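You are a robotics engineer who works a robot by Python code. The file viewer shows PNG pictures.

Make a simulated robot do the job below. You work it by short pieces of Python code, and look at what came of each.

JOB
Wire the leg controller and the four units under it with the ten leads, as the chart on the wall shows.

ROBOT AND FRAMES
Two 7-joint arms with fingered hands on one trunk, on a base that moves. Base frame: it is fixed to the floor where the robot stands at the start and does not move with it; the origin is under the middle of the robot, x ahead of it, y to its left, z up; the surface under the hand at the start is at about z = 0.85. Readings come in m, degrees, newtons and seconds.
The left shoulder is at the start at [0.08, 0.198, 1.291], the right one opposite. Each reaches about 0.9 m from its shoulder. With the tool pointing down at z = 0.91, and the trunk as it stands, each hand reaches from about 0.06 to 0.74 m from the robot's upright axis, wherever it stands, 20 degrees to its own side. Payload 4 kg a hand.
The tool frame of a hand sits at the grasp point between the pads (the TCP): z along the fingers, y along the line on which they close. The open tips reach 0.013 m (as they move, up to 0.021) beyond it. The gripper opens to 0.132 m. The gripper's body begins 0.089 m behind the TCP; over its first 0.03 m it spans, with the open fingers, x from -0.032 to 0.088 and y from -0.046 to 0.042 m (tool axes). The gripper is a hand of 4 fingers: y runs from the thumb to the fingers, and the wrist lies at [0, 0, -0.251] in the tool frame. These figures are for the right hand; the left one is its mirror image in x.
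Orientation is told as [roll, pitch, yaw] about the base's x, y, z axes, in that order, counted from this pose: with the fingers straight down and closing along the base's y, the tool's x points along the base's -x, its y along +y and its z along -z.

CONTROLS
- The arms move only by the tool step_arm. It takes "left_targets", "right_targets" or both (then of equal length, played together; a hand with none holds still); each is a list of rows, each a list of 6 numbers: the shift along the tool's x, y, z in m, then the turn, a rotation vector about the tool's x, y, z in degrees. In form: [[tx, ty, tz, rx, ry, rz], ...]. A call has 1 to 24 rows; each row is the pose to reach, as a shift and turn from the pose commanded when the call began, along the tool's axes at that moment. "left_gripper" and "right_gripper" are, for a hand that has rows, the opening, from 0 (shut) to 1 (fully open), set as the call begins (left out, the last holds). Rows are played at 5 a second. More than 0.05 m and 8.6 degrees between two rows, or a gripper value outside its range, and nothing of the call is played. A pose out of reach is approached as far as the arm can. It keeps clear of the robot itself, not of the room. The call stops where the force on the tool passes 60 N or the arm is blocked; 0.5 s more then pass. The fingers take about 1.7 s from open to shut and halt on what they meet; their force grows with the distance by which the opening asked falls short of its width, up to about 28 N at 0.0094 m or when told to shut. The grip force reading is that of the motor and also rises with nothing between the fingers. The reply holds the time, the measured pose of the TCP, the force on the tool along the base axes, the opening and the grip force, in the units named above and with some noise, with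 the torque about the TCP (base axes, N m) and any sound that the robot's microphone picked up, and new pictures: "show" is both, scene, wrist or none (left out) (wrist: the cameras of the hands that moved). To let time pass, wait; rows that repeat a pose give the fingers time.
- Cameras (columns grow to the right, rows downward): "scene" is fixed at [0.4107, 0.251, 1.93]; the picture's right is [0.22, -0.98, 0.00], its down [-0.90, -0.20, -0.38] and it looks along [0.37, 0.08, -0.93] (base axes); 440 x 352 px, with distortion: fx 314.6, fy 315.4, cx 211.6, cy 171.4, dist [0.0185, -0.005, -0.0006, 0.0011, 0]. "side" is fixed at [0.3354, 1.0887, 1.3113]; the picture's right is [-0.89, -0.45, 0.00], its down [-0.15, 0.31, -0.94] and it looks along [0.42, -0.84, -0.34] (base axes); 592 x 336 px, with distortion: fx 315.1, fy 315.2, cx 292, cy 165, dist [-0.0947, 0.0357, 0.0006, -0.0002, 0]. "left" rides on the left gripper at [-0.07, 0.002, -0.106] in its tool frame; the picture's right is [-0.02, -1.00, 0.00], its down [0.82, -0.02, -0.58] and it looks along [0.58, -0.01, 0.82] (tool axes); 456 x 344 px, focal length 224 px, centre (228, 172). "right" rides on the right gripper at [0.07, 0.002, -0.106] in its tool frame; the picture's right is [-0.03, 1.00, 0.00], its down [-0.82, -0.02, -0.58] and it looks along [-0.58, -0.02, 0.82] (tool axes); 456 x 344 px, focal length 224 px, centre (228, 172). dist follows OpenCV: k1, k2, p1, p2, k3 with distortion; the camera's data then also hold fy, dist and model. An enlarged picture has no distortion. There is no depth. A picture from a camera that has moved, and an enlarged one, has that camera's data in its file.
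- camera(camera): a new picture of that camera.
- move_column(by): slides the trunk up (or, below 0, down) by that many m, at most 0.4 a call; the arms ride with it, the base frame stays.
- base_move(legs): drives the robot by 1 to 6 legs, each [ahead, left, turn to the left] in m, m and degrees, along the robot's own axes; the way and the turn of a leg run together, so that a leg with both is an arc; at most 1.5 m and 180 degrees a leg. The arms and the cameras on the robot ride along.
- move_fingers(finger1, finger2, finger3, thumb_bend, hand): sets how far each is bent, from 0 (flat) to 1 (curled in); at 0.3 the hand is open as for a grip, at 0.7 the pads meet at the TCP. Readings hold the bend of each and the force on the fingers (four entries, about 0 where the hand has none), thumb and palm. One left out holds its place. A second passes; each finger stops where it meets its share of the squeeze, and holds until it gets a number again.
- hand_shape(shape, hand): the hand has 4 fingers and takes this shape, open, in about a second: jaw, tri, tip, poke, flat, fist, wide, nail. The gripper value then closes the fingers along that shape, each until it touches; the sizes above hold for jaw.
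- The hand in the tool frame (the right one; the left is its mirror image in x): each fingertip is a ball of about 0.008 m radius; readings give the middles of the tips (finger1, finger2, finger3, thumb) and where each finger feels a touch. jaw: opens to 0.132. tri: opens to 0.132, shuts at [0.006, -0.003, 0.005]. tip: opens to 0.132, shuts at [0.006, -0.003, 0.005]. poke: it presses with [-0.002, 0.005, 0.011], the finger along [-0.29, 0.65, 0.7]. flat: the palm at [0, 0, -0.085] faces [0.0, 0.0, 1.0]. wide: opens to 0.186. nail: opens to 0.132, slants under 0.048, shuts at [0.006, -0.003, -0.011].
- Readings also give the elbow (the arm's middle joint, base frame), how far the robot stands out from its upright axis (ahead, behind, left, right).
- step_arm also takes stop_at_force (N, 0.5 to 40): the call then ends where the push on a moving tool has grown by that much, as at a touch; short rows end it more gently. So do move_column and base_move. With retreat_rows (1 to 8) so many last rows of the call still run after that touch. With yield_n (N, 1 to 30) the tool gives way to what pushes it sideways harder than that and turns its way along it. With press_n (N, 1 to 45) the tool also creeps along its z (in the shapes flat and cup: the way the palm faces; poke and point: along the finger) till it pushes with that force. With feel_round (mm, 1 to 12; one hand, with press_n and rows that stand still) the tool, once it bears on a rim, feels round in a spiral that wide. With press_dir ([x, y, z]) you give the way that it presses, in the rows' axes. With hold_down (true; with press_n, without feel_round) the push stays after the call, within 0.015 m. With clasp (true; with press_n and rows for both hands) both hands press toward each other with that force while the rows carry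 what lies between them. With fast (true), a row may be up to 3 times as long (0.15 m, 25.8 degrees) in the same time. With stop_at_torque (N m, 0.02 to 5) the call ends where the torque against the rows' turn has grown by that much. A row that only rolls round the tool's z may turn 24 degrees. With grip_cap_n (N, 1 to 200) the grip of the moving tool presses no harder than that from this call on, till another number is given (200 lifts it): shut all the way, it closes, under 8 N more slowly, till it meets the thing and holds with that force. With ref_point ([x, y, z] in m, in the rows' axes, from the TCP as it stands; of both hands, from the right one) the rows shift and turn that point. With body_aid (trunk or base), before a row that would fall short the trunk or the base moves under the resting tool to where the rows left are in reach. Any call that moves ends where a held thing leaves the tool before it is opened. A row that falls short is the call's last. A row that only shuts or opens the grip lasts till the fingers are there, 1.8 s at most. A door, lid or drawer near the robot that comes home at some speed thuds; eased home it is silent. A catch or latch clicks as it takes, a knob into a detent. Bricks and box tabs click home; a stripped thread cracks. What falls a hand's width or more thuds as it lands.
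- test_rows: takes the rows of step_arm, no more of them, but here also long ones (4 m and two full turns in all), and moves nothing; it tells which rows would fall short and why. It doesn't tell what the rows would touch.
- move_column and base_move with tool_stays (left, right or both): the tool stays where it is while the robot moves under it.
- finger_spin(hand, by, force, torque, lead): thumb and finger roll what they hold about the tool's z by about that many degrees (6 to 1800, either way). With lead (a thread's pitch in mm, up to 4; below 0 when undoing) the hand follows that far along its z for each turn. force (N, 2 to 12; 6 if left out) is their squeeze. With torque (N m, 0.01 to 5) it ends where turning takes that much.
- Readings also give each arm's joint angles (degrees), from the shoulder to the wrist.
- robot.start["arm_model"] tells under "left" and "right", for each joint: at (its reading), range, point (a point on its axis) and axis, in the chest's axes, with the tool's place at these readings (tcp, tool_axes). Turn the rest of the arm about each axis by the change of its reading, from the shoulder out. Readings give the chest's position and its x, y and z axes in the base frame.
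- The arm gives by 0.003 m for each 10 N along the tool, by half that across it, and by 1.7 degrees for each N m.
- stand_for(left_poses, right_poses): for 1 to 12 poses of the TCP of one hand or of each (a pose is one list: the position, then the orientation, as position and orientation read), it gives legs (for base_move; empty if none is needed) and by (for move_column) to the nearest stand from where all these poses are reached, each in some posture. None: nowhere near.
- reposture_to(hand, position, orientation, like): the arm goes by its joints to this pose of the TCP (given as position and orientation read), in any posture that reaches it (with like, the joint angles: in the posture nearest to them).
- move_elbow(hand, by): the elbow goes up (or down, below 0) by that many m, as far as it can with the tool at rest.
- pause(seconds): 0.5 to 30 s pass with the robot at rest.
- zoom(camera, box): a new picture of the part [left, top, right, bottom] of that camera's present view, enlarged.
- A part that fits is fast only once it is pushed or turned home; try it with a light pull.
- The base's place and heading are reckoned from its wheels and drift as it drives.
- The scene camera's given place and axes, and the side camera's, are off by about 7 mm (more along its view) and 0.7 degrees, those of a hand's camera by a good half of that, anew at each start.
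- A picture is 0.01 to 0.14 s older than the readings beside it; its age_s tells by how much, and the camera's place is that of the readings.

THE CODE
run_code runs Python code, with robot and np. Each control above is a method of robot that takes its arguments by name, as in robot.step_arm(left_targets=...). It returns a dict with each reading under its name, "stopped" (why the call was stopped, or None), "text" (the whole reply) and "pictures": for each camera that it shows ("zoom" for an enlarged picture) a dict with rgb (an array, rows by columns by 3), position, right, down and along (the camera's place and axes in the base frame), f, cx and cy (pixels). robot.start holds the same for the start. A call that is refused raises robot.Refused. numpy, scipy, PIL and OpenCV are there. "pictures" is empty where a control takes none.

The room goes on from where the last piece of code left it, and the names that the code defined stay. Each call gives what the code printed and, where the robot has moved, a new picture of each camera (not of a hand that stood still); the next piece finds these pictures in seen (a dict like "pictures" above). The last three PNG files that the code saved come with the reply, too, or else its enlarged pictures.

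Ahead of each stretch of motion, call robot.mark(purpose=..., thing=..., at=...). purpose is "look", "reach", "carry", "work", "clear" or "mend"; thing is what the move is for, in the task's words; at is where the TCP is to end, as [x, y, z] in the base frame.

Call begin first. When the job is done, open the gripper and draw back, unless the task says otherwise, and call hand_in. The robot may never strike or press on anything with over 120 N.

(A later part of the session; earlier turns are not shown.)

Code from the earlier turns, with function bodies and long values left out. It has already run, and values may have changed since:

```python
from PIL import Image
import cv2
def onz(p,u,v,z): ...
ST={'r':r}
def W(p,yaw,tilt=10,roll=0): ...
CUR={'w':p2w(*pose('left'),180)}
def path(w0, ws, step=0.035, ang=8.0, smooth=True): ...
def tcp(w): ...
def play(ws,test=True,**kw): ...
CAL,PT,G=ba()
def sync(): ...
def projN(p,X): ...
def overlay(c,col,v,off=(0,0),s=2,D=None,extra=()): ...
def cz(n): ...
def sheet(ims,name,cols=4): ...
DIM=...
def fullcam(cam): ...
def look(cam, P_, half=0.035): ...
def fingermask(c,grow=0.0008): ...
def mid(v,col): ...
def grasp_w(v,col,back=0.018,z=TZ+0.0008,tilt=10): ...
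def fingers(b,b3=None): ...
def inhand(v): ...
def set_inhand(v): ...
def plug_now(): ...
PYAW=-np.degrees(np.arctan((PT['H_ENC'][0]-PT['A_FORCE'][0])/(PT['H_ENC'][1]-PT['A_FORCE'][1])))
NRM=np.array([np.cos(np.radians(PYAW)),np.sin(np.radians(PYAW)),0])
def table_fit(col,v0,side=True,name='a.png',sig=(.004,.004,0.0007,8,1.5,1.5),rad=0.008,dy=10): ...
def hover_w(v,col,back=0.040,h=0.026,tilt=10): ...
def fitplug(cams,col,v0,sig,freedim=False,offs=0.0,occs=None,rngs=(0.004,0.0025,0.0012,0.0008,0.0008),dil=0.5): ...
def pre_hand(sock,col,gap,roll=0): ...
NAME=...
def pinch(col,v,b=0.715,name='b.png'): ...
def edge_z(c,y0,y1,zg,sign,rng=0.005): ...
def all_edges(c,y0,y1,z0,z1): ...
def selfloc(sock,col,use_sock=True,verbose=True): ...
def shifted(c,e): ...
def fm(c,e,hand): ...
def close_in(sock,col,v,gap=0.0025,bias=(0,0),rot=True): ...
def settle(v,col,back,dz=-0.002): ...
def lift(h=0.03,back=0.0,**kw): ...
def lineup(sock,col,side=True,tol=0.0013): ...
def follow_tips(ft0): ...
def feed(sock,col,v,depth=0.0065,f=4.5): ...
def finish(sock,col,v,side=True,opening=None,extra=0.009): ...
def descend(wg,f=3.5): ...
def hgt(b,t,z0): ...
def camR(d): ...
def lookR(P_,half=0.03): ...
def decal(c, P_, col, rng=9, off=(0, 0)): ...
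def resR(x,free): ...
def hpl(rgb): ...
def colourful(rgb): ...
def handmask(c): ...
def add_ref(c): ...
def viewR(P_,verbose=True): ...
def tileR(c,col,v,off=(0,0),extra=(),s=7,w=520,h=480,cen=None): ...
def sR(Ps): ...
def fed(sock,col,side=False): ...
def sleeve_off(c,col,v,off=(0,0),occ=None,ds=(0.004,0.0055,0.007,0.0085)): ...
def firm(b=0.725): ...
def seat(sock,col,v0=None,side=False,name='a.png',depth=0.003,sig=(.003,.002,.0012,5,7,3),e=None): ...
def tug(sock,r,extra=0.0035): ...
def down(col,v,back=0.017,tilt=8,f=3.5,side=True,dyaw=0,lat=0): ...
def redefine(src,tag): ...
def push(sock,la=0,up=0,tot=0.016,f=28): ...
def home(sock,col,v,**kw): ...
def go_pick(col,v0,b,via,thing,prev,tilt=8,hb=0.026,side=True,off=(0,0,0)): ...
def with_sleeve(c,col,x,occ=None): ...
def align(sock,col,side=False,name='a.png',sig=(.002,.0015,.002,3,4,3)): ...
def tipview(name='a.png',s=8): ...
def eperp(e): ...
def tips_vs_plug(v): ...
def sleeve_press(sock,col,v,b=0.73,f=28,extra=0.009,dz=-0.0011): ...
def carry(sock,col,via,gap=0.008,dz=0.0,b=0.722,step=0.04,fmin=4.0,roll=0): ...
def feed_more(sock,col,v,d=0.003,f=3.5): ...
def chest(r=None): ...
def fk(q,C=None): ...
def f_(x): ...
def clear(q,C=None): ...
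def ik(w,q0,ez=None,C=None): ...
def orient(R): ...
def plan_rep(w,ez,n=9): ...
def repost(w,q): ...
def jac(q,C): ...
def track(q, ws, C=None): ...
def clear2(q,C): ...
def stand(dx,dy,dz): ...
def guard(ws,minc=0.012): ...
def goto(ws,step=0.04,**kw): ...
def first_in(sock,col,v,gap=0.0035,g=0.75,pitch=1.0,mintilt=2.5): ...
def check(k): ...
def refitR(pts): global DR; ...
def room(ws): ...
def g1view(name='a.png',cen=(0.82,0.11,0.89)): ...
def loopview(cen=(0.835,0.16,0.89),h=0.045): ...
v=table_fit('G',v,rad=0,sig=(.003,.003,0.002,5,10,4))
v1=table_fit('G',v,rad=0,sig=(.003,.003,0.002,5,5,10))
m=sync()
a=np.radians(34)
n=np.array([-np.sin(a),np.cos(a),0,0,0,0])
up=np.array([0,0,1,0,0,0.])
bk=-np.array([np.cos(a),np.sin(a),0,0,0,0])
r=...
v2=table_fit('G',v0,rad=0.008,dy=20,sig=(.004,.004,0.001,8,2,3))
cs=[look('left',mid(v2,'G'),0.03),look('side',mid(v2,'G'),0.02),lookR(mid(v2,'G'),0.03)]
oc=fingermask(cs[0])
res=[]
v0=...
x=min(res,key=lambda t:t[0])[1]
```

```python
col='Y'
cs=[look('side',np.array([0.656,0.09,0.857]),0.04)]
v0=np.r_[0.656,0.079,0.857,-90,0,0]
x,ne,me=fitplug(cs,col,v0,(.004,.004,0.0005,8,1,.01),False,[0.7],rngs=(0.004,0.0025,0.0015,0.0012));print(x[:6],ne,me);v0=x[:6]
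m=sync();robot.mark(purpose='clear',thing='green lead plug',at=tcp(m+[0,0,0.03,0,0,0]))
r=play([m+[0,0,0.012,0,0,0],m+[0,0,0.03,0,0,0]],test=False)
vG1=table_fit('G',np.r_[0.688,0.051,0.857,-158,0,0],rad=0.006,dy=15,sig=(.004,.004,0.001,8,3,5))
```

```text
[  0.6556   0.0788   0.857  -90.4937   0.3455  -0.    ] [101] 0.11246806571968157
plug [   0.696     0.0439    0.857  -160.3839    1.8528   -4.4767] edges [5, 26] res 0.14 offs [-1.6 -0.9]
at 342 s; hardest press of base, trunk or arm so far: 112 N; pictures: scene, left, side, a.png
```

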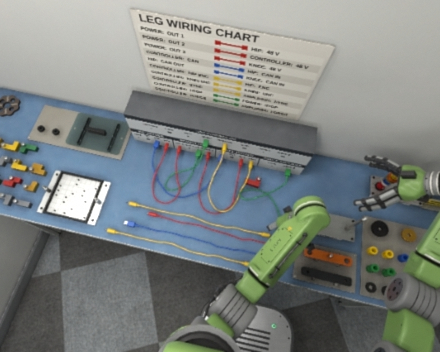

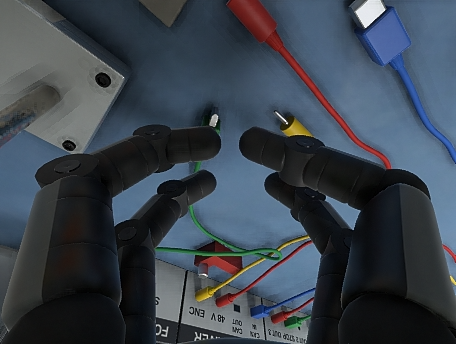

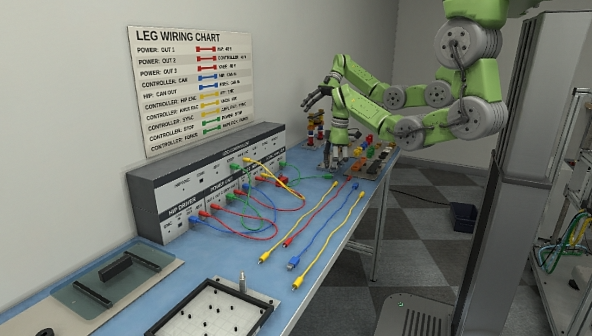

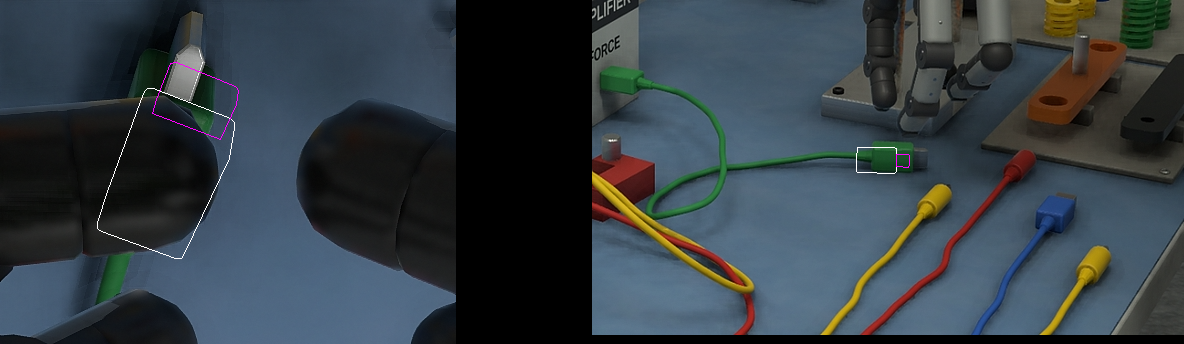

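```python
col='Y';v0=np.r_[0.6556,0.0788,0.857,-90.5,0,0]
fingers(0.645);m=sync();wh=hover_w(v0,col,back=0.026,h=0.028,tilt=6)
P_=path(m,[W([0.675,0.095,0.915],-20,6),wh],step=0.04,ang=8.3);room(P_);guard(P_)
robot.mark(purpose='reach',thing='right plug of the yellow lead',at=tcp(grasp_w(v0,col,tilt=6)))
r=play(P_);print(r['left_contact_force'],r['left_fingertips'][1:3],CUR['m'])
v=table_fit(col,v0,rad=0.005,dy=5)
```

```text
room mm {'rod': 55, 'panel': 174, 'right': 128}
column room min 56 mm at row 15/16, end q [ -13.  -20.   52.   81.   66. -147. -105.] max err 0.0
[-0.4, 0.0, -0.5] [[0.0179, 0.0183, 0.0057], [0.0175, -0.0174, 0.0056]] [  0.6555   0.104    0.8857 -90.3261   6.2961   0.0844]
plug [  0.6562   0.0791   0.8574 -90.7176   1.0999  -0.0061] edges [99, 103] res 0.17 offs [1.2 0.8]
at 346 s; hardest press of base, trunk or arm so far: 112 N; pictures: scene, left, side, a.png
```

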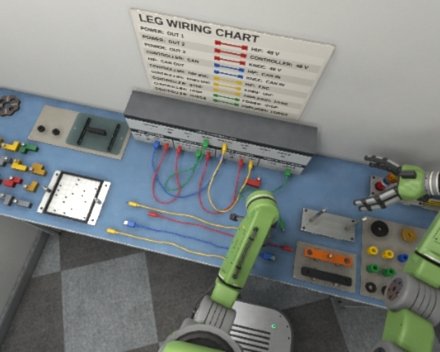

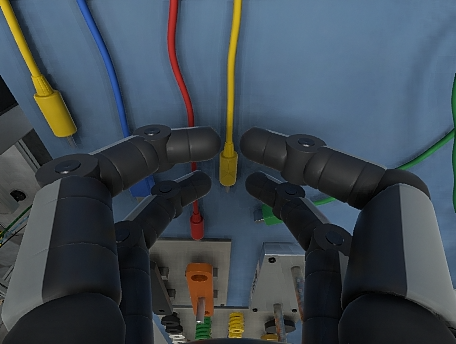

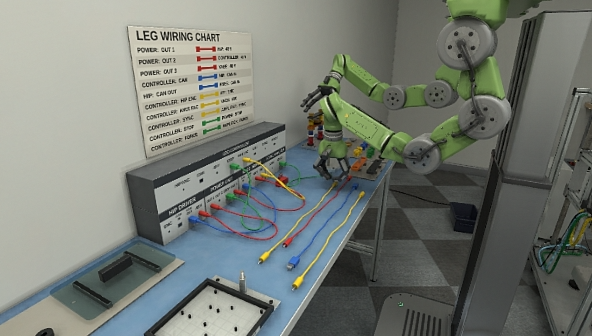

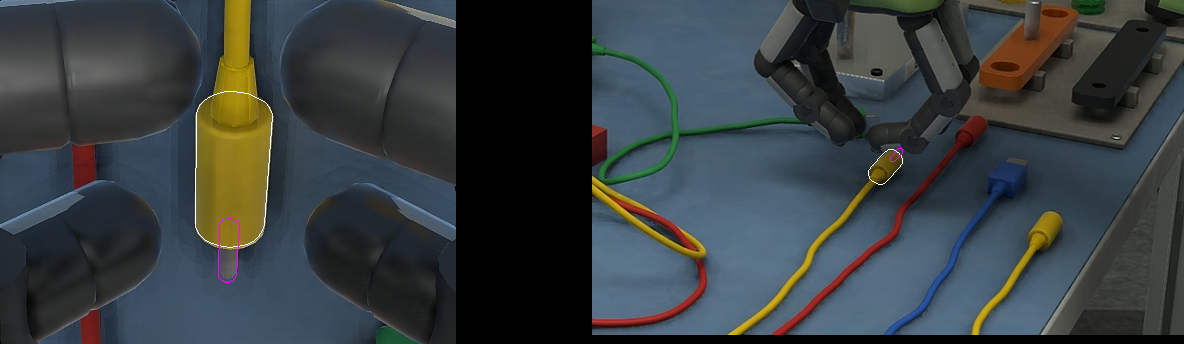

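```python
v,ok=down(col,v,0.018,6,f=3.5,lat=0.0015);print(ok)
if ok:
    v=pinch(col,v,0.725)
```

```text
STOPPED stopped in row 5 (left hand): the force on the tool changed by as much as was asked; the commanded pose now lies on the row's line, as far along as the tool got
down at [  0.6563   0.0968   0.8587 -90.8163   5.7263   0.2982] [0.1, 0.7, 1.7] [0.1, 1.9, 0.3, 0.1, 0.0, 0.0] [None, [0.0142, 0.017, 0.0152], None, None]
plug [  0.6556   0.0802   0.8573 -90.5928   1.4404  -0.0847] edges [99, 27] res 0.11 offs [ 1.1 -0.1]
inhand [16.5 -0.5 -1.5] 0.2
True
pinch [0.0, 10.5, 7.1, 0.0, 0.1, 0.1] [[0.0177, 0.0151, 0.0066], [0.0174, -0.0068, 0.0041]] [0.7, 0.5, 2.9]
plug [  0.6544   0.0813   0.8571 -90.1841   2.272    0.0486] edges [50, 21] res 0.16 offs [ 2.  -0.4]
inhand (array([ 0.0177, -0.0025, -0.0031]), np.float64(0.5791082876328915))
at 350 s; hardest press of base, trunk or arm so far: 112 N; pictures: scene, left, side, a.png, b.png
```

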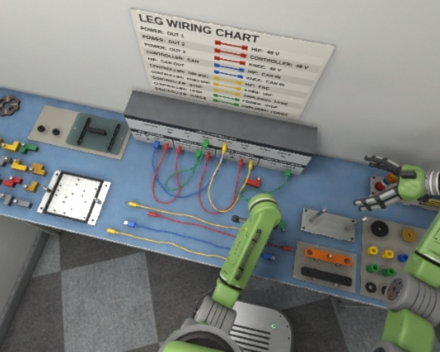

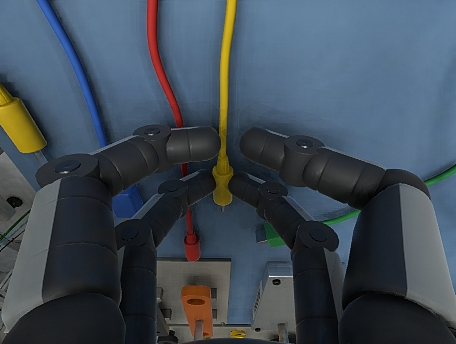

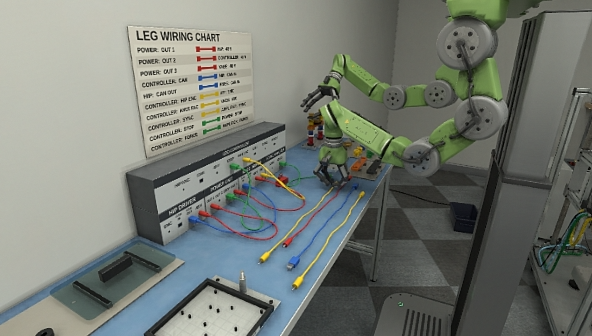

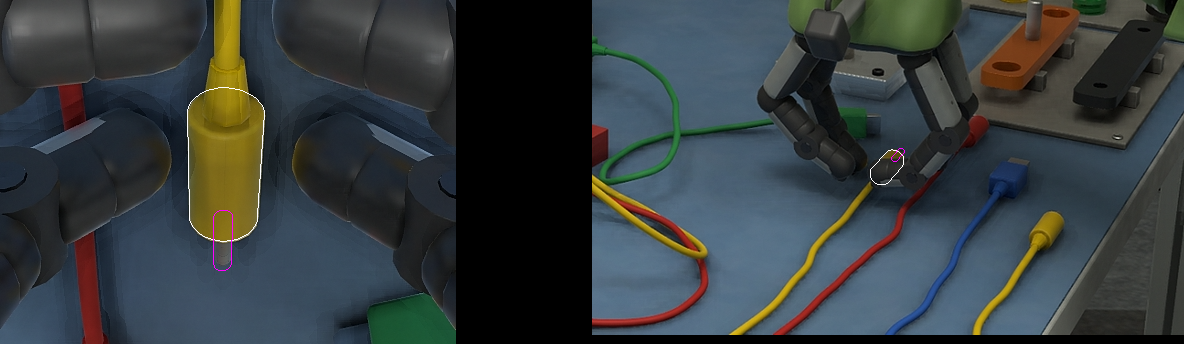

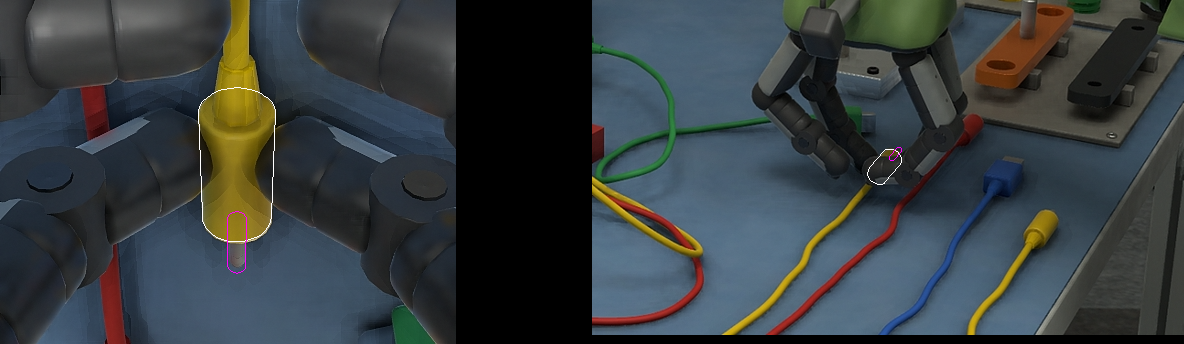

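```python
v0=v.copy();v0[4]=0;set_inhand(v0);m=sync();sock='A_SYNC'
v=carry(sock,col,lambda wt:[m+[0.002,0.004,0.05,3,0,0],W([0.75,0.12,0.955],-45,6),W([wt[0]-0.015,wt[1],0.935],wt[3],wt[4])],gap=0.008)
```

```text
column room min 55 mm at row 2/13, end q [ -13.   19.   41.   39.   37. -115.  -41.] max err 0.0
STOPPED stopped in row 10 (left hand): the held thing left the tool; the commanded pose is now the measured one
Traceback (most recent call last):
  File "code218", line 2, in <module>
    v=carry(sock,col,lambda wt:[m+[0.002,0.004,0.05,3,0,0],W([0.75,0.12,0.955],-45,6),W([wt[0]-0.015,wt[1],0.935],wt[3],wt[4])],gap=0.008)
  File "code162", line 5, in carry
    r=goto(via(wt)+[wt],step=step);print('arrived',r['left_contact_force'],r['left_finger forces'],r['left_fingertips'][1:3],r['left_touch'],wt);follow_tips(ft0)
                                                                                                                             ~^^^^^^^^^^^^^^
KeyError: 'left_touch'
at 352 s; hardest press of base, trunk or arm so far: 112 N; pictures: scene, left, side
```

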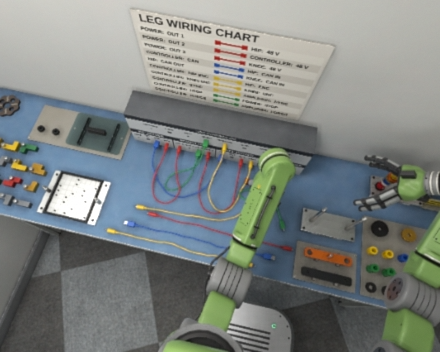

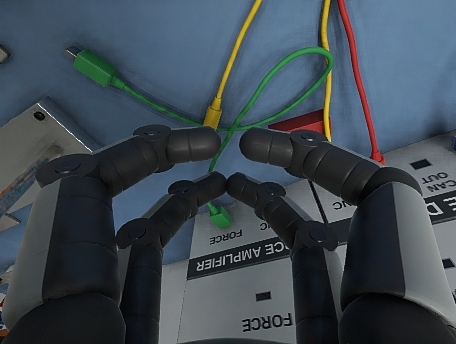

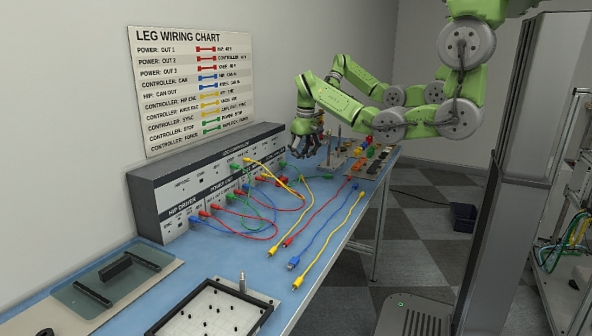

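```python
print(ST['r']['text'][:900]);m=sync();print(m)
cs=g1view(cen=(0.775,0.11,0.86),name='b.png')
f=fullcam('left');P0=onz(f,211,125,0.858) if True else None;P1=onz(f,216,103,0.858);print(P0,P1)
```

```text
clock: 352.0
left_position: [0.772, 0.1258, 0.9518]
left_orientation: [0.3, 5.6, 150.8]
left_contact_force: [0.4, 0.6, -0.5]
left_ft_torque: [-0.04, -0.03, 0.0]
left_opening: 0.0094
left_finger_force: 0.1
left_shape: fingers
left_bend: [0.73, 0.7, 0.71, 0.9]
left_finger forces: [0.1, 0.1, 0.0, 0.1, 0.1, 0.0]
left_fingertips: [[-0.0182, 0.0126, -0.0106], [0.0178, 0.0082, 0.0051], [0.0175, -0.0059, 0.0041], [-0.0181, -0.012, -0.0109]]
left_joint angles: [-12.3, -3.7, 66.0, 50.8, 54.3, -137.6, -54.4]
left_elbow: [0.4598, 0.1986, 1.1181]
right_position: [0.8192, -0.1398, 1.0741]
right_orientation: [0.2, -44.8, 79.7]
right_contact_force: [-0.1, 0.5, -0.7]
right_ft_torque: [0.04, -0.02, -0.02]
right_opening: 0.1319
right_finger_force: 0.2
right_shape: jaw
right_bend: [0.3, 0.3, 0.3, 0.3]
right_finger forces: [0.0, 0.0, 0.0, 0.0, 0.1, 0.1]
right_fingertips: [[0.0175, 0.0742, 0.0049], [-0.0178, 
[  0.7855   0.1163   0.9476 -29.2063   5.5352  -0.3098]
[0.7863 0.0975 0.858 ] [0.7695 0.1126 0.858 ]
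at 352 s; hardest press of base, trunk or arm so far: 112 N; pictures: b.png
```

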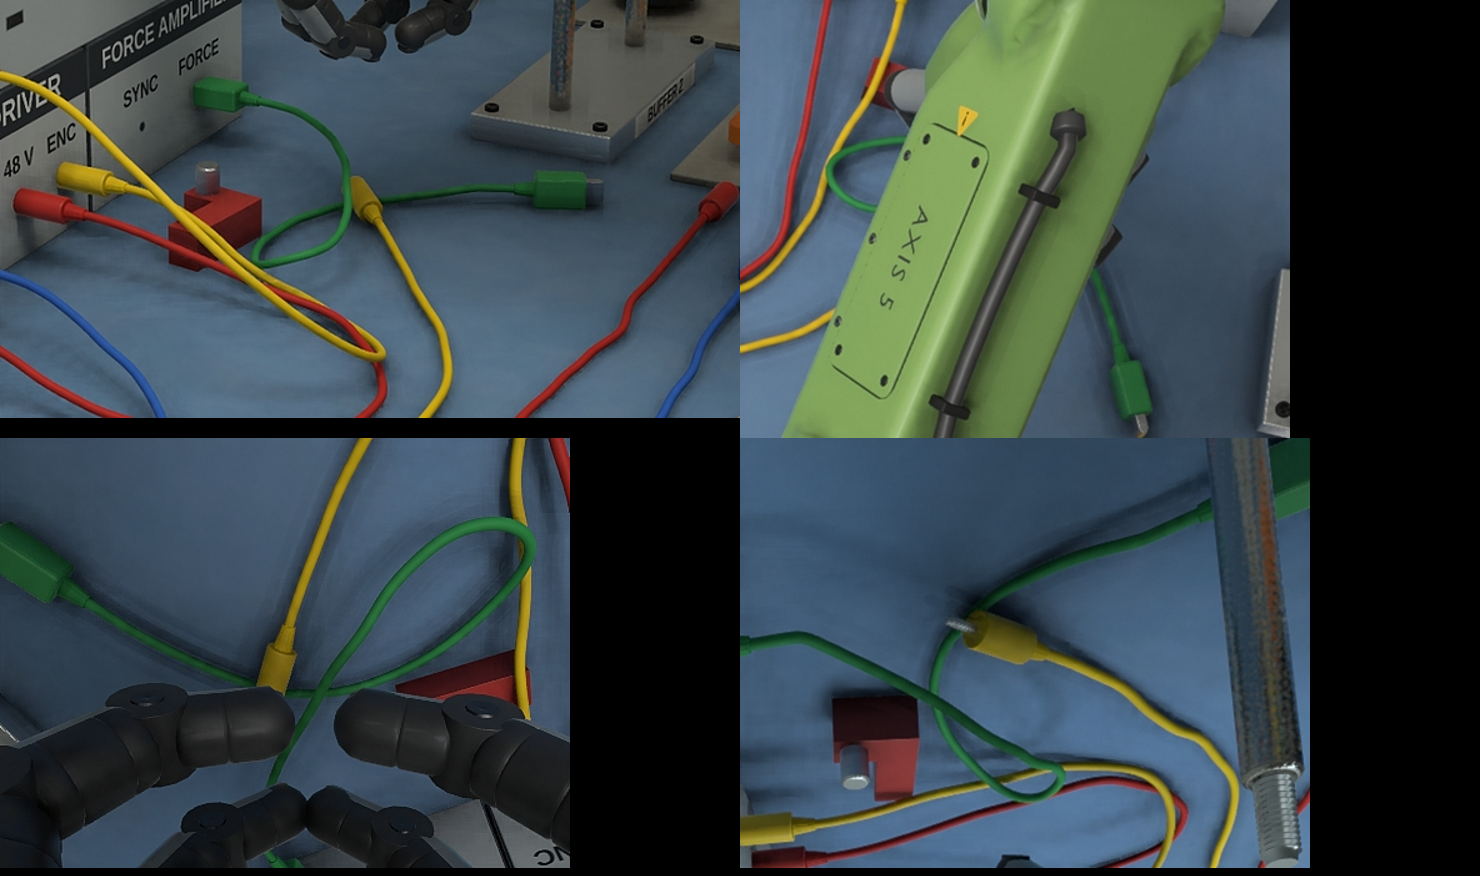

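```python
cen=np.array([0.78,0.103,0.86])
cs=[look('left',cen,0.04),lookR(cen,0.04),look('side',cen,0.04)]
v0=np.r_[0.7885,0.0955,0.862,-43,8,0]
x,ne,me=fitplug(cs,'Y',v0,(.004,.004,0.003,8,8,.01),False,[0.5,0.5,1.0],occs=[fingermask(cs[0]),None,None],rngs=(0.004,0.0025,0.0012,0.0008));print(x.round(4),ne,me);vY=x[:6].copy()
sheet([overlay(c,'Y',x[:6],x[9+2*i:11+2*i],1) for i,c in enumerate(cs)],'a.png',2)
def colmask(rgb,col):
    h=cv2.cvtColor(rgb,cv2.COLOR_RGB2HSV);H,S=h[...,0].astype(int),h[...,1]
    return {'G':(H>45)&(H<85)&(S>90),'Y':(H>17)&(H<36)&(S>110),'R':((H<8)|(H>170))&(S>110),'B':(H>107)&(H<125)&(S>170)}[col]
def carve(cs,col,lo,hi,st=0.001):
    G=np.stack(np.meshgrid(*[np.arange(a,b,st) for a,b in zip(lo,hi)],indexing='ij'),-1).reshape(-1,3)
    for c in cs:
        M=cv2.dilate(colmask(c['rgb'],col).astype(np.uint8),np.ones((3,3)))>0;uv=np.round(projN(c,G)).astype(int);ok=(uv[:,0]>=0)&(uv[:,0]<M.shape[1])&(uv[:,1]>=0)&(uv[:,1]<M.shape[0]);G,uv=G[ok],uv[ok];G=G[M[uv[:,1],uv[:,0]]]
    return G
c2=[look('left',cen,0.08),lookR(cen,0.08),look('side',cen,0.07)]
G=carve(c2,'G',(0.73,0.05,0.85),(0.84,0.2,0.9));print(len(G))
a=np.radians(vY[3]);u=np.array([np.cos(a),np.sin(a),0]);n=np.array([-np.sin(a),np.cos(a),0])
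L=np.c_[(G-vY[:3])@u,(G-vY[:3])@n,G[:,2]-0.851]*1e3
for s in range(-70,31,10):
    for nm,k in (('hi',L[:,2]>10),('lo',L[:,2]<=10)):
        q=L[k&(abs(L[:,0]-s)<2)&(abs(L[:,1])<45)]
        if len(q): print(s,nm,'lat',np.percentile(q[:,1],[5,50,95]).round(0),'z',np.percentile(q[:,2],[5,50,95]).round(0))
```

```text
[  0.7895   0.0928   0.861  -46.1601   6.273    0.       0.2464   0.1915  -0.073    0.0565   0.0331   0.2168  -0.1305  -1.4793  -0.7981] [55, 50, 84] 0.2362854046218184
10576
-70 hi lat [27. 29. 32.] z [25. 30. 36.]
-60 hi lat [23. 25. 28.] z [29. 32. 40.]
-50 hi lat [21. 23. 26.] z [31. 35. 38.]
-40 hi lat [17. 20. 23.] z [33. 37. 42.]
-30 hi lat [15. 18. 44.] z [12. 38. 41.]
-30 lo lat [44. 44. 44.] z [9. 9. 9.]
-20 hi lat [14. 16. 18.] z [35. 39. 42.]
-20 lo lat [41. 44. 45.] z [0. 7. 9.]
-10 hi lat [12. 14. 16.] z [35. 39. 42.]
-10 lo lat [29. 35. 40.] z [-1.  1.  4.]
0 hi lat [11. 13. 15.] z [35. 38. 41.]
0 lo lat [-36. -18.  22.] z [-1.  2.  4.]
10 hi lat [ 9. 12. 13.] z [34. 37. 40.]
20 hi lat [ 9. 11. 13.] z [31. 35. 38.]
30 hi lat [ 9. 10. 12.] z [32. 34. 36.]
at 352 s; hardest press of base, trunk or arm so far: 112 N; pictures: a.png
```

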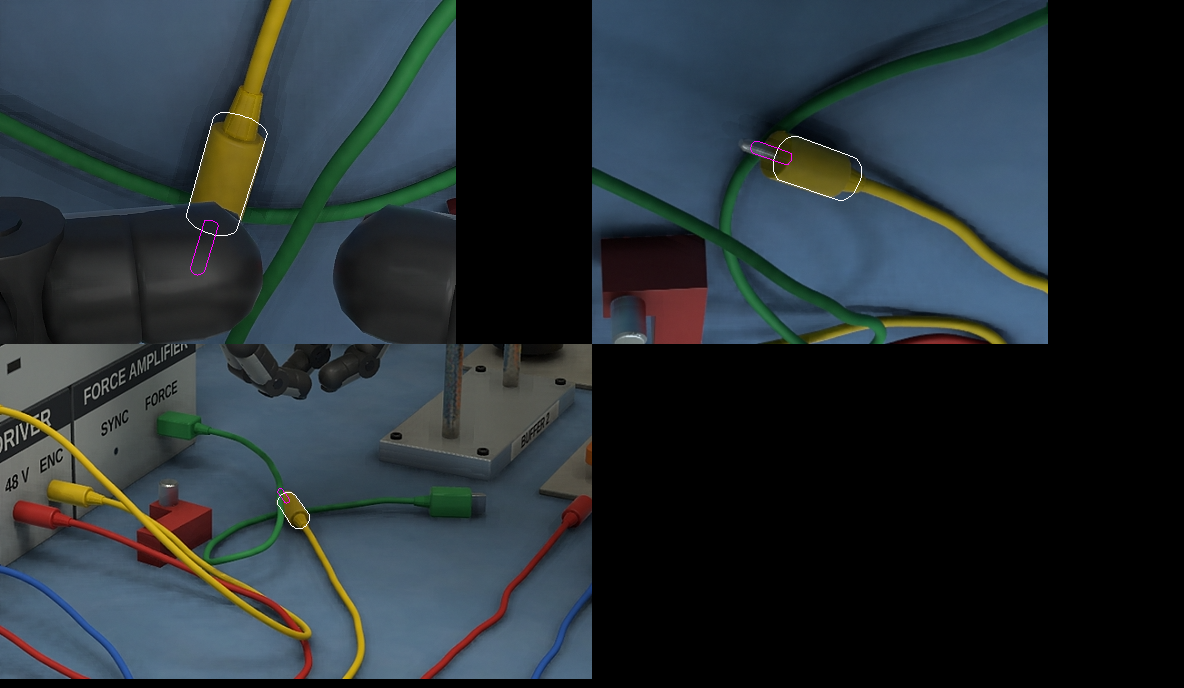

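```python
v0=vY.copy();v0[:3]+=u*0.0015
fingers(0.645);m=sync();wg=grasp_w(v0,col,back=0.018,tilt=9);N6=np.r_[n,0,0,0];UP=np.array([0,0,1,0,0,0.])
P_=path(m,[wg-N6*0.024+UP*0.055,wg-N6*0.024+UP*0.021,wg+N6*0.003+UP*0.019,wg+UP*0.017],step=0.015);room(P_);guard(P_)
robot.mark(purpose='mend',thing='dropped plug of the yellow lead',at=tcp(wg))
r=play(P_);print(r['left_contact_force'],r['left_finger forces'],CUR['m'],wg)
v=table_fit(col,v0,rad=0,sig=(.003,.003,0.0015,6,5,.01))
cs=g1view(cen=(0.78,0.11,0.87),name='b.png')
```

```text
room mm {'rod': 96, 'panel': 84, 'right': 171}
column room min 73 mm at row 4/7, end q [ -11.   -4.   52.   59.   48. -123.  -81.] max err 0.2
[0.0, -0.1, -1.0] [0.1, 0.1, 0.1, 0.0, 0.1, 0.0] [  0.7771   0.1042   0.8754 -46.1774   8.8878  -0.0436] [  0.7781   0.1047   0.8598 -46.1601   9.       0.    ]
plug [  0.7921   0.0916   0.8619 -45.4287   6.613    0.    ] edges [99, 53] res 0.28 offs [-0.3  0.8]
at 355 s; hardest press of base, trunk or arm so far: 112 N; pictures: scene, left, side, a.png, b.png
```

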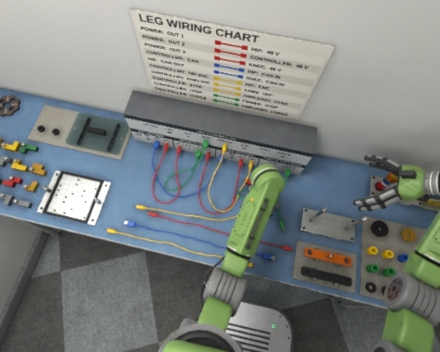

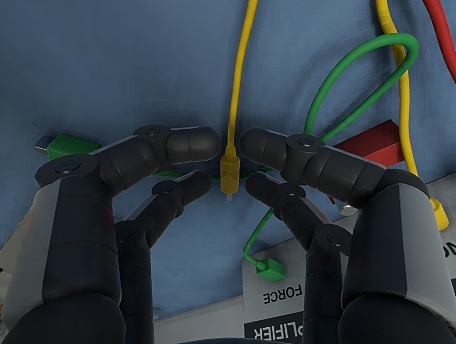

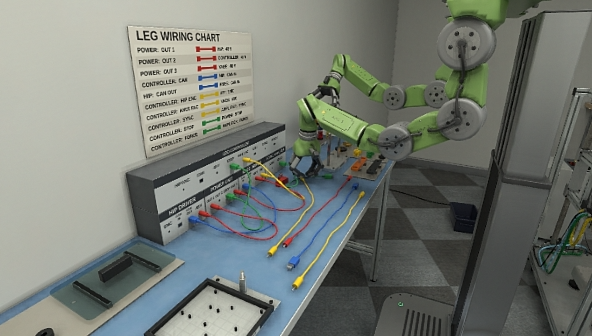

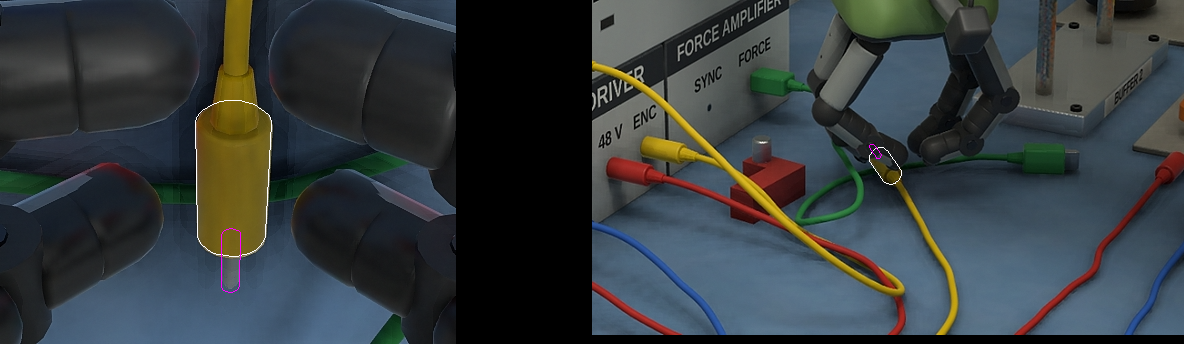

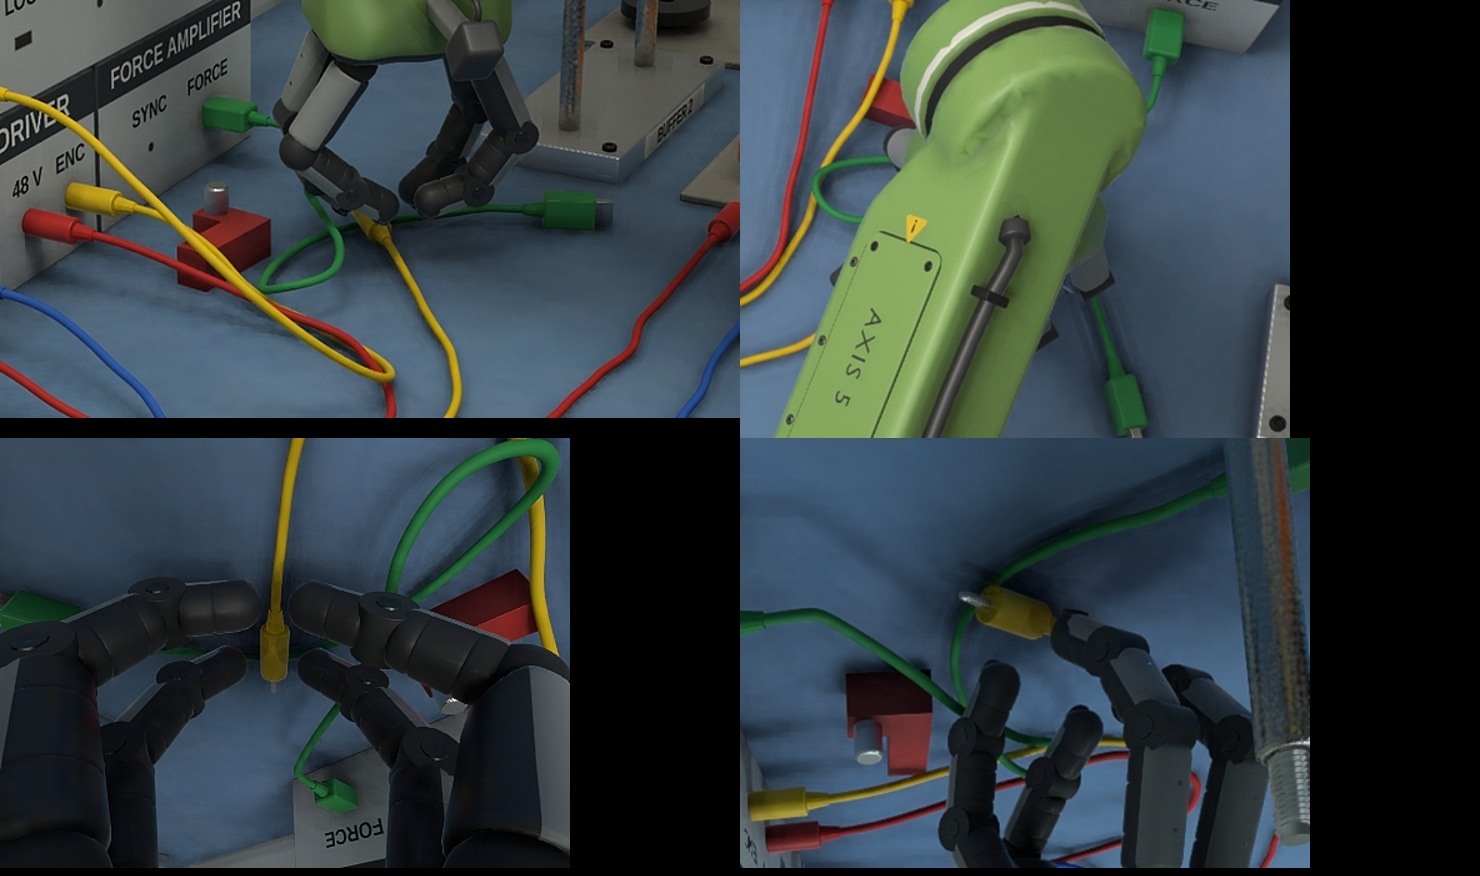

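```python
wg=grasp_w(v,col,back=0.0185,tilt=9);m=sync()
r=play([m+(wg+UP*0.004-m)*0.6,wg+UP*0.004,wg+UP*0.001,wg-UP*0.001],test=False,stop_at_force=2.5);print(r['left_contact_force'],r['left_finger forces'],CUR['m'],wg)
v=table_fit(col,v,rad=0,sig=(.002,.002,0.0015,5,4,.01));ih,dy=inhand(v);print((ih*1e3).round(1),dy)
if abs(ih[0]-0.0185)<0.003 and abs(ih[1])<0.003:
    v=pinch(col,v,0.722);print(ST['r'].get('left_touch'))
```

```text
[0.1, 0.0, 0.2] [0.0, 0.0, 0.0, 0.0, 0.0, 0.0] [  0.7797   0.1038   0.8609 -45.6942   8.8002   0.1073] [  0.7791   0.1047   0.8598 -45.4287   9.       0.    ]
plug [  0.7929   0.091    0.8632 -45.7292   6.174    0.    ] edges [99, 40] res 0.15 offs [0.6 2. ]
[18.4  0.5  2.3] -0.03498720664859434
pinch [0.0, 6.3, 6.2, 0.0, 0.0, 0.1] [[0.0179, 0.0109, 0.0065], [0.0178, -0.0121, 0.0062]] [-0.3, -1.0, 0.4]
plug [  0.7932   0.0936   0.8633 -45.7569   8.2225  -0.1238] edges [53, 30] res 0.12 offs [1.9 1.8]
inhand (array([0.018 , 0.0007, 0.0018]), np.float64(-0.605083905096194))
[None, [0.0174, 0.0061, 0.0088], [0.0182, -0.0071, 0.0068], None]
at 357 s; hardest press of base, trunk or arm so far: 112 N; pictures: scene, left, side, a.png, b.png
```

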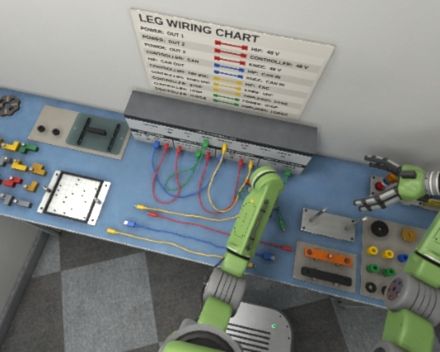

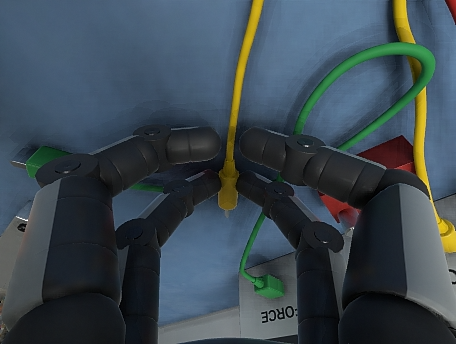

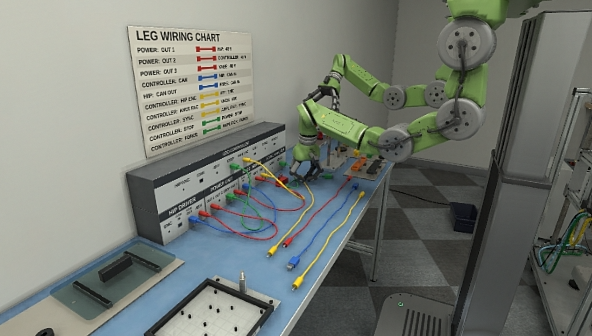

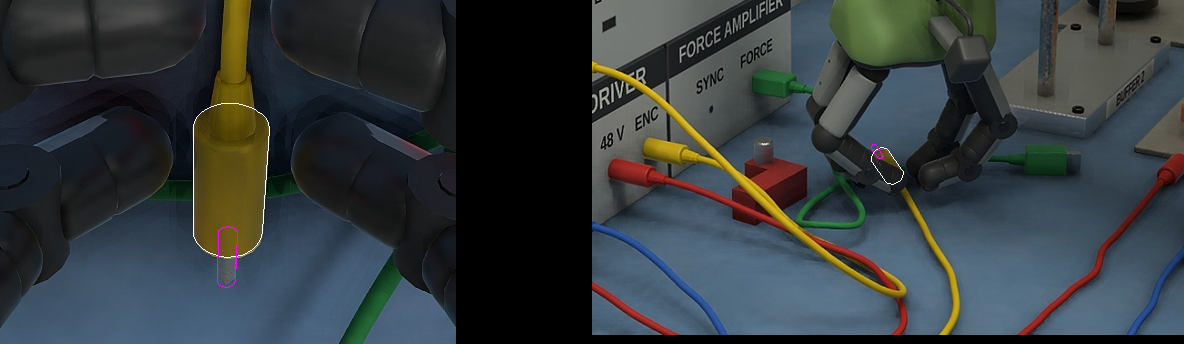

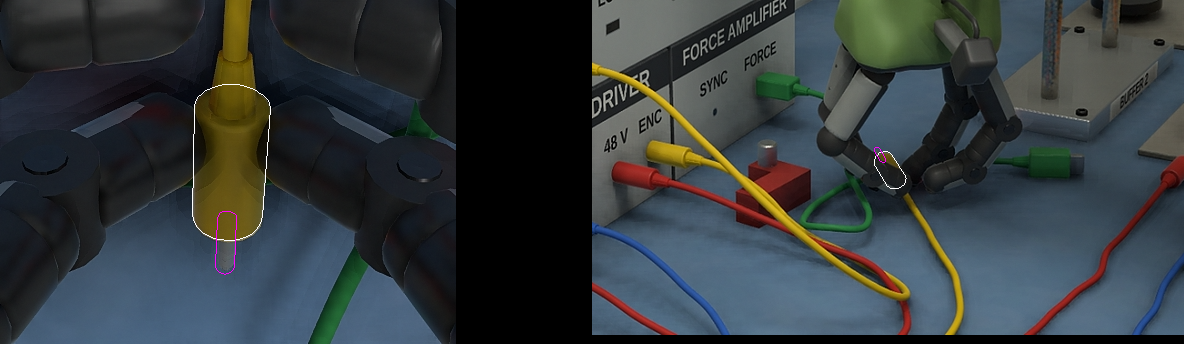

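```python
m=sync();ft0=np.array(ST['r']['left_fingertips'])[1:3].mean(0)
robot.mark(purpose='carry',thing='yellow lead plug to '+NAME[sock],at=tcp(W(PT[sock]-NRM*0.04,PYAW,5)))
w1=m+[0,0,0,0,7,0]
r=play([m+[0,0,-0.0004,0,3.5,0],w1+[0,0,-0.0004,0,0,0]]+path(w1,[w1+[0.002,0,0.03,2,-3,0],W([0.80,0.108,0.915],-30,9)],step=0.02),test=False);print(r['left_contact_force'],r['left_finger forces'][1:3],r['left_fingertips'][1:3],r.get('left_touch'))
vp=plug_now();cs=[look('left',vp[:3],0.03),look('side',vp[:3],0.03),lookR(vp[:3],0.04)]
x,ne,me=fitplug(cs,col,vp,(.002,.002,0.002,4,8,.01),False,[0.01,1.5,2.0],occs=[fingermask(cs[0]),None,fingermask(cs[2],0.002)],rngs=(0.004,0.0025,0.0012,0.0008));print(vp,x[:6],ne,me,inhand(x[:6]))
sheet([overlay(c,col,x[:6],x[9+2*i:11+2*i],1) for i,c in enumerate(cs)],'a.png',2)
```

```text
[-0.7, 0.7, 0.0] [5.8, 6.0] [[0.0179, 0.0109, 0.0065], [0.0178, -0.0121, 0.0062]] [None, [0.0174, 0.0063, 0.0086], [0.0169, -0.0074, 0.007], None]
[  0.8155   0.0991   0.916  -30.6554   8.5629  -0.2547] [  0.8176   0.0979   0.914  -30.8145  10.187   -0.2547] [55, 15, 18] 0.14195099015057688 (array([ 0.0204,  0.0007, -0.0001]), np.float64(-0.7452925750465624))
at 358 s; hardest press of base, trunk or arm so far: 112 N; pictures: scene, left, side, a.png
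```

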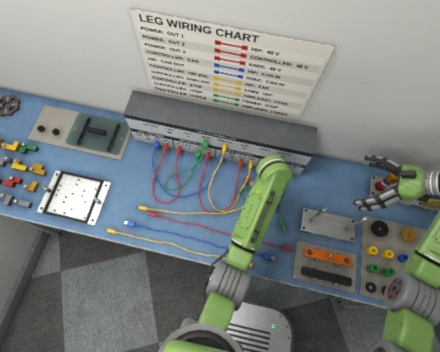

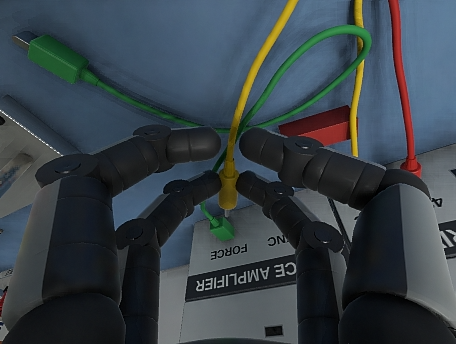

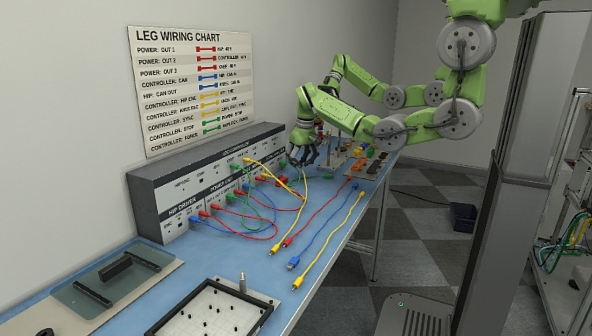

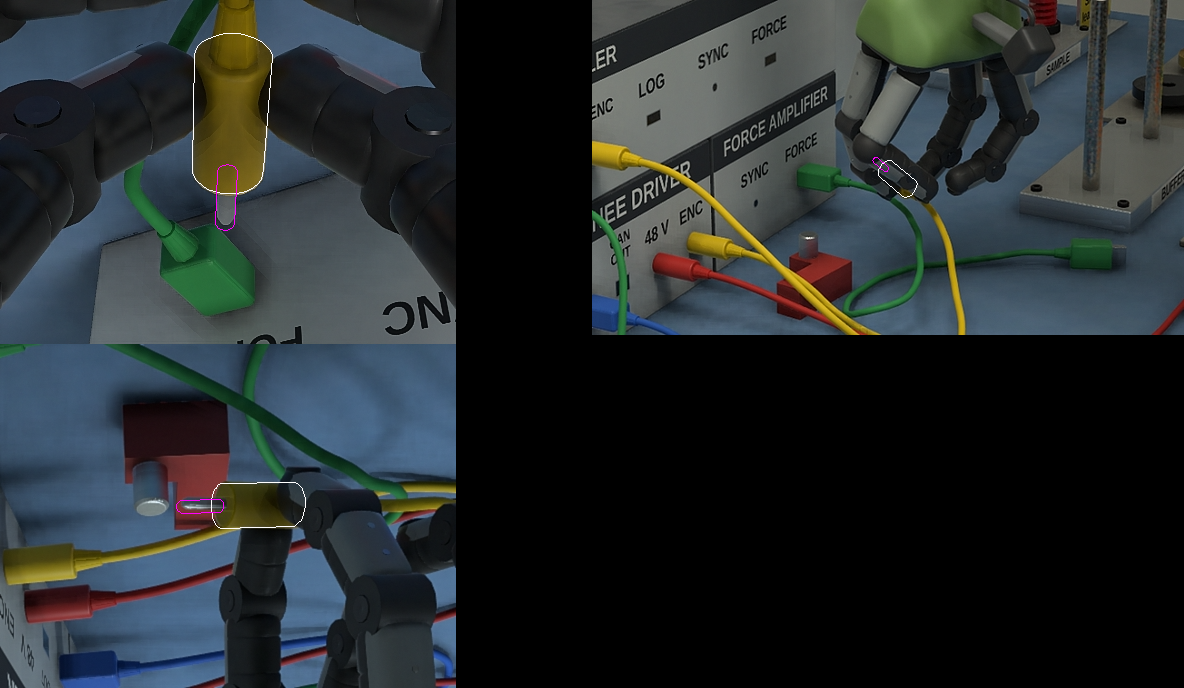

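```python
def carry(sock,col,via,gap=0.008,dz=0.0,b=0.722,step=0.04,fmin=4.0,roll=0,mintilt=3):
    wt=pre_hand(sock,col,gap,roll);wt[2]+=dz
    if wt[4]<mintilt: wt[2]-=np.radians(mintilt-wt[4])*(0.018+DIM[col]['nl']);wt[4]=mintilt
    robot.mark(purpose='carry',thing={'B':'blue','R':'red','Y':'yellow','G':'green'}[col]+' lead plug to '+NAME[sock],at=tcp(wt))
    ft0=np.array(ST['r']['left_fingertips'])[1:3].mean(0);sync()
    r=goto(via(wt)+[wt],step=step);print('arrived',r['left_contact_force'],r['left_finger forces'],r['left_fingertips'][1:3],r.get('left_touch'),wt);follow_tips(ft0)
    if r['stopped'] or min(r['left_finger forces'][1:3])<1.5: print('LOST?');return None
    if min(r['left_finger forces'][1:3])<fmin: firm(b)
    return align(sock,col,sig=(.002,.0015,.002,3,6,3))[0]
vp=plug_now();vp[4]=10;set_inhand(vp)
v=carry(sock,col,lambda wt:[W([wt[0]-0.008,wt[1],0.912],wt[3],wt[4])],gap=0.009,step=0.025)
```

```text
column room min 96 mm at row 1/5, end q [ -13.   22.   42.   33.   38. -116.  -39.] max err 0.0
arrived [-0.7, 0.2, -1.0] [0.0, 5.8, 6.0, 0.0, 0.1, 0.1] [[0.0179, 0.0109, 0.0065], [0.0178, -0.0121, 0.0062]] [None, [0.0177, 0.0055, 0.0083], [0.0194, -0.0072, 0.0076], None] [ 0.8623  0.1111  0.8803 -0.3159  3.      0.    ]
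selfloc [-0.88, -0.96, ('sock', np.float64(-0.96))] area 1.05 e mm [-0.   0.1 -0.9]
sleeve -0.1 mm -> pitch 0.7
angles [-1.4  0.7 -0.1] moved in hand [ 3.1 -0.  -3.6] [-0.4 -2.8 -0. ] [45, 34] 0.15 offs [ 0.5  0.  -0.  -0. ] [0.47 0.03]
TIP from socket mm: along -7.4 lateral -0.7 up -5.0
at 360 s; hardest press of base, trunk or arm so far: 112 N; pictures: scene, left, side, a.png
```

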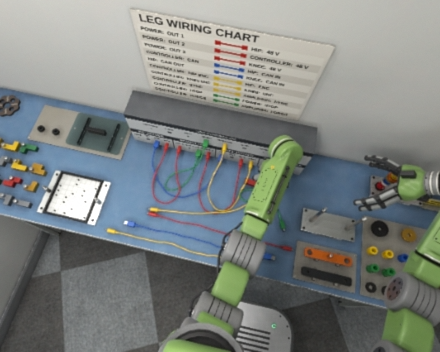

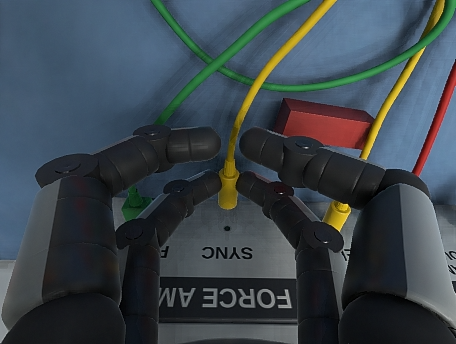

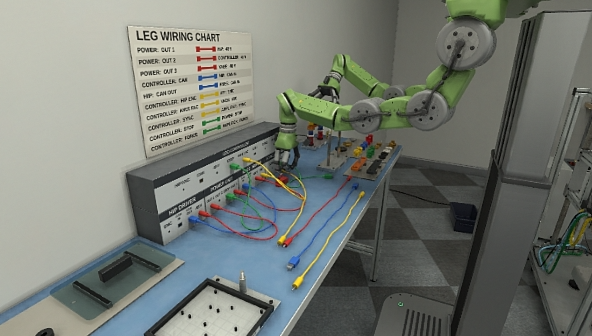

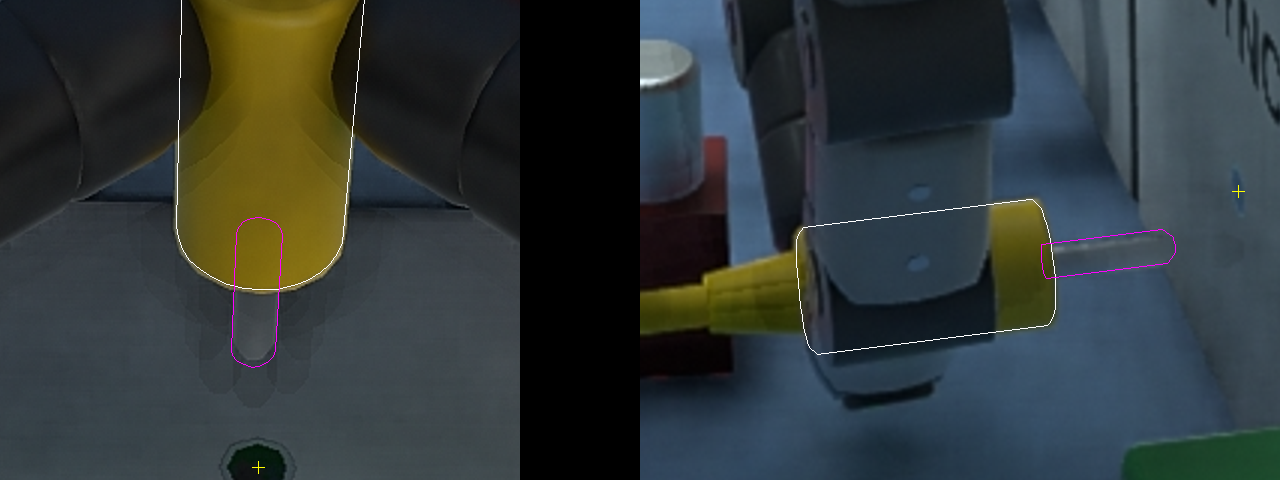

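```python
first_in(sock,col,v,g=0.9)
v,S=align(sock,col)
```

```text
asked [4.  0.5 4.5] [0. 0. 0.] [-1.4, 0.6, 0.5] [None, [0.0187, 0.0055, 0.009], [0.0177, -0.0067, 0.008], None]
selfloc [0.99, 0.55, ('sock', np.float64(1.26))] area 1.06 e mm [1.4 0.2 0.1]
sleeve -0.3 mm -> pitch 1.3
angles [-1.9  1.3 -0.1] moved in hand [-0. -0.  0.] [-0.4  0.4  0. ] [45, 32] 0.16 offs [ 0.2  0.7  0.  -0. ] [0.21 0.04]
TIP from socket mm: along -2.8 lateral 0.4 up -1.1
at 361 s; hardest press of base, trunk or arm so far: 112 N; pictures: scene, left, side, a.png
```

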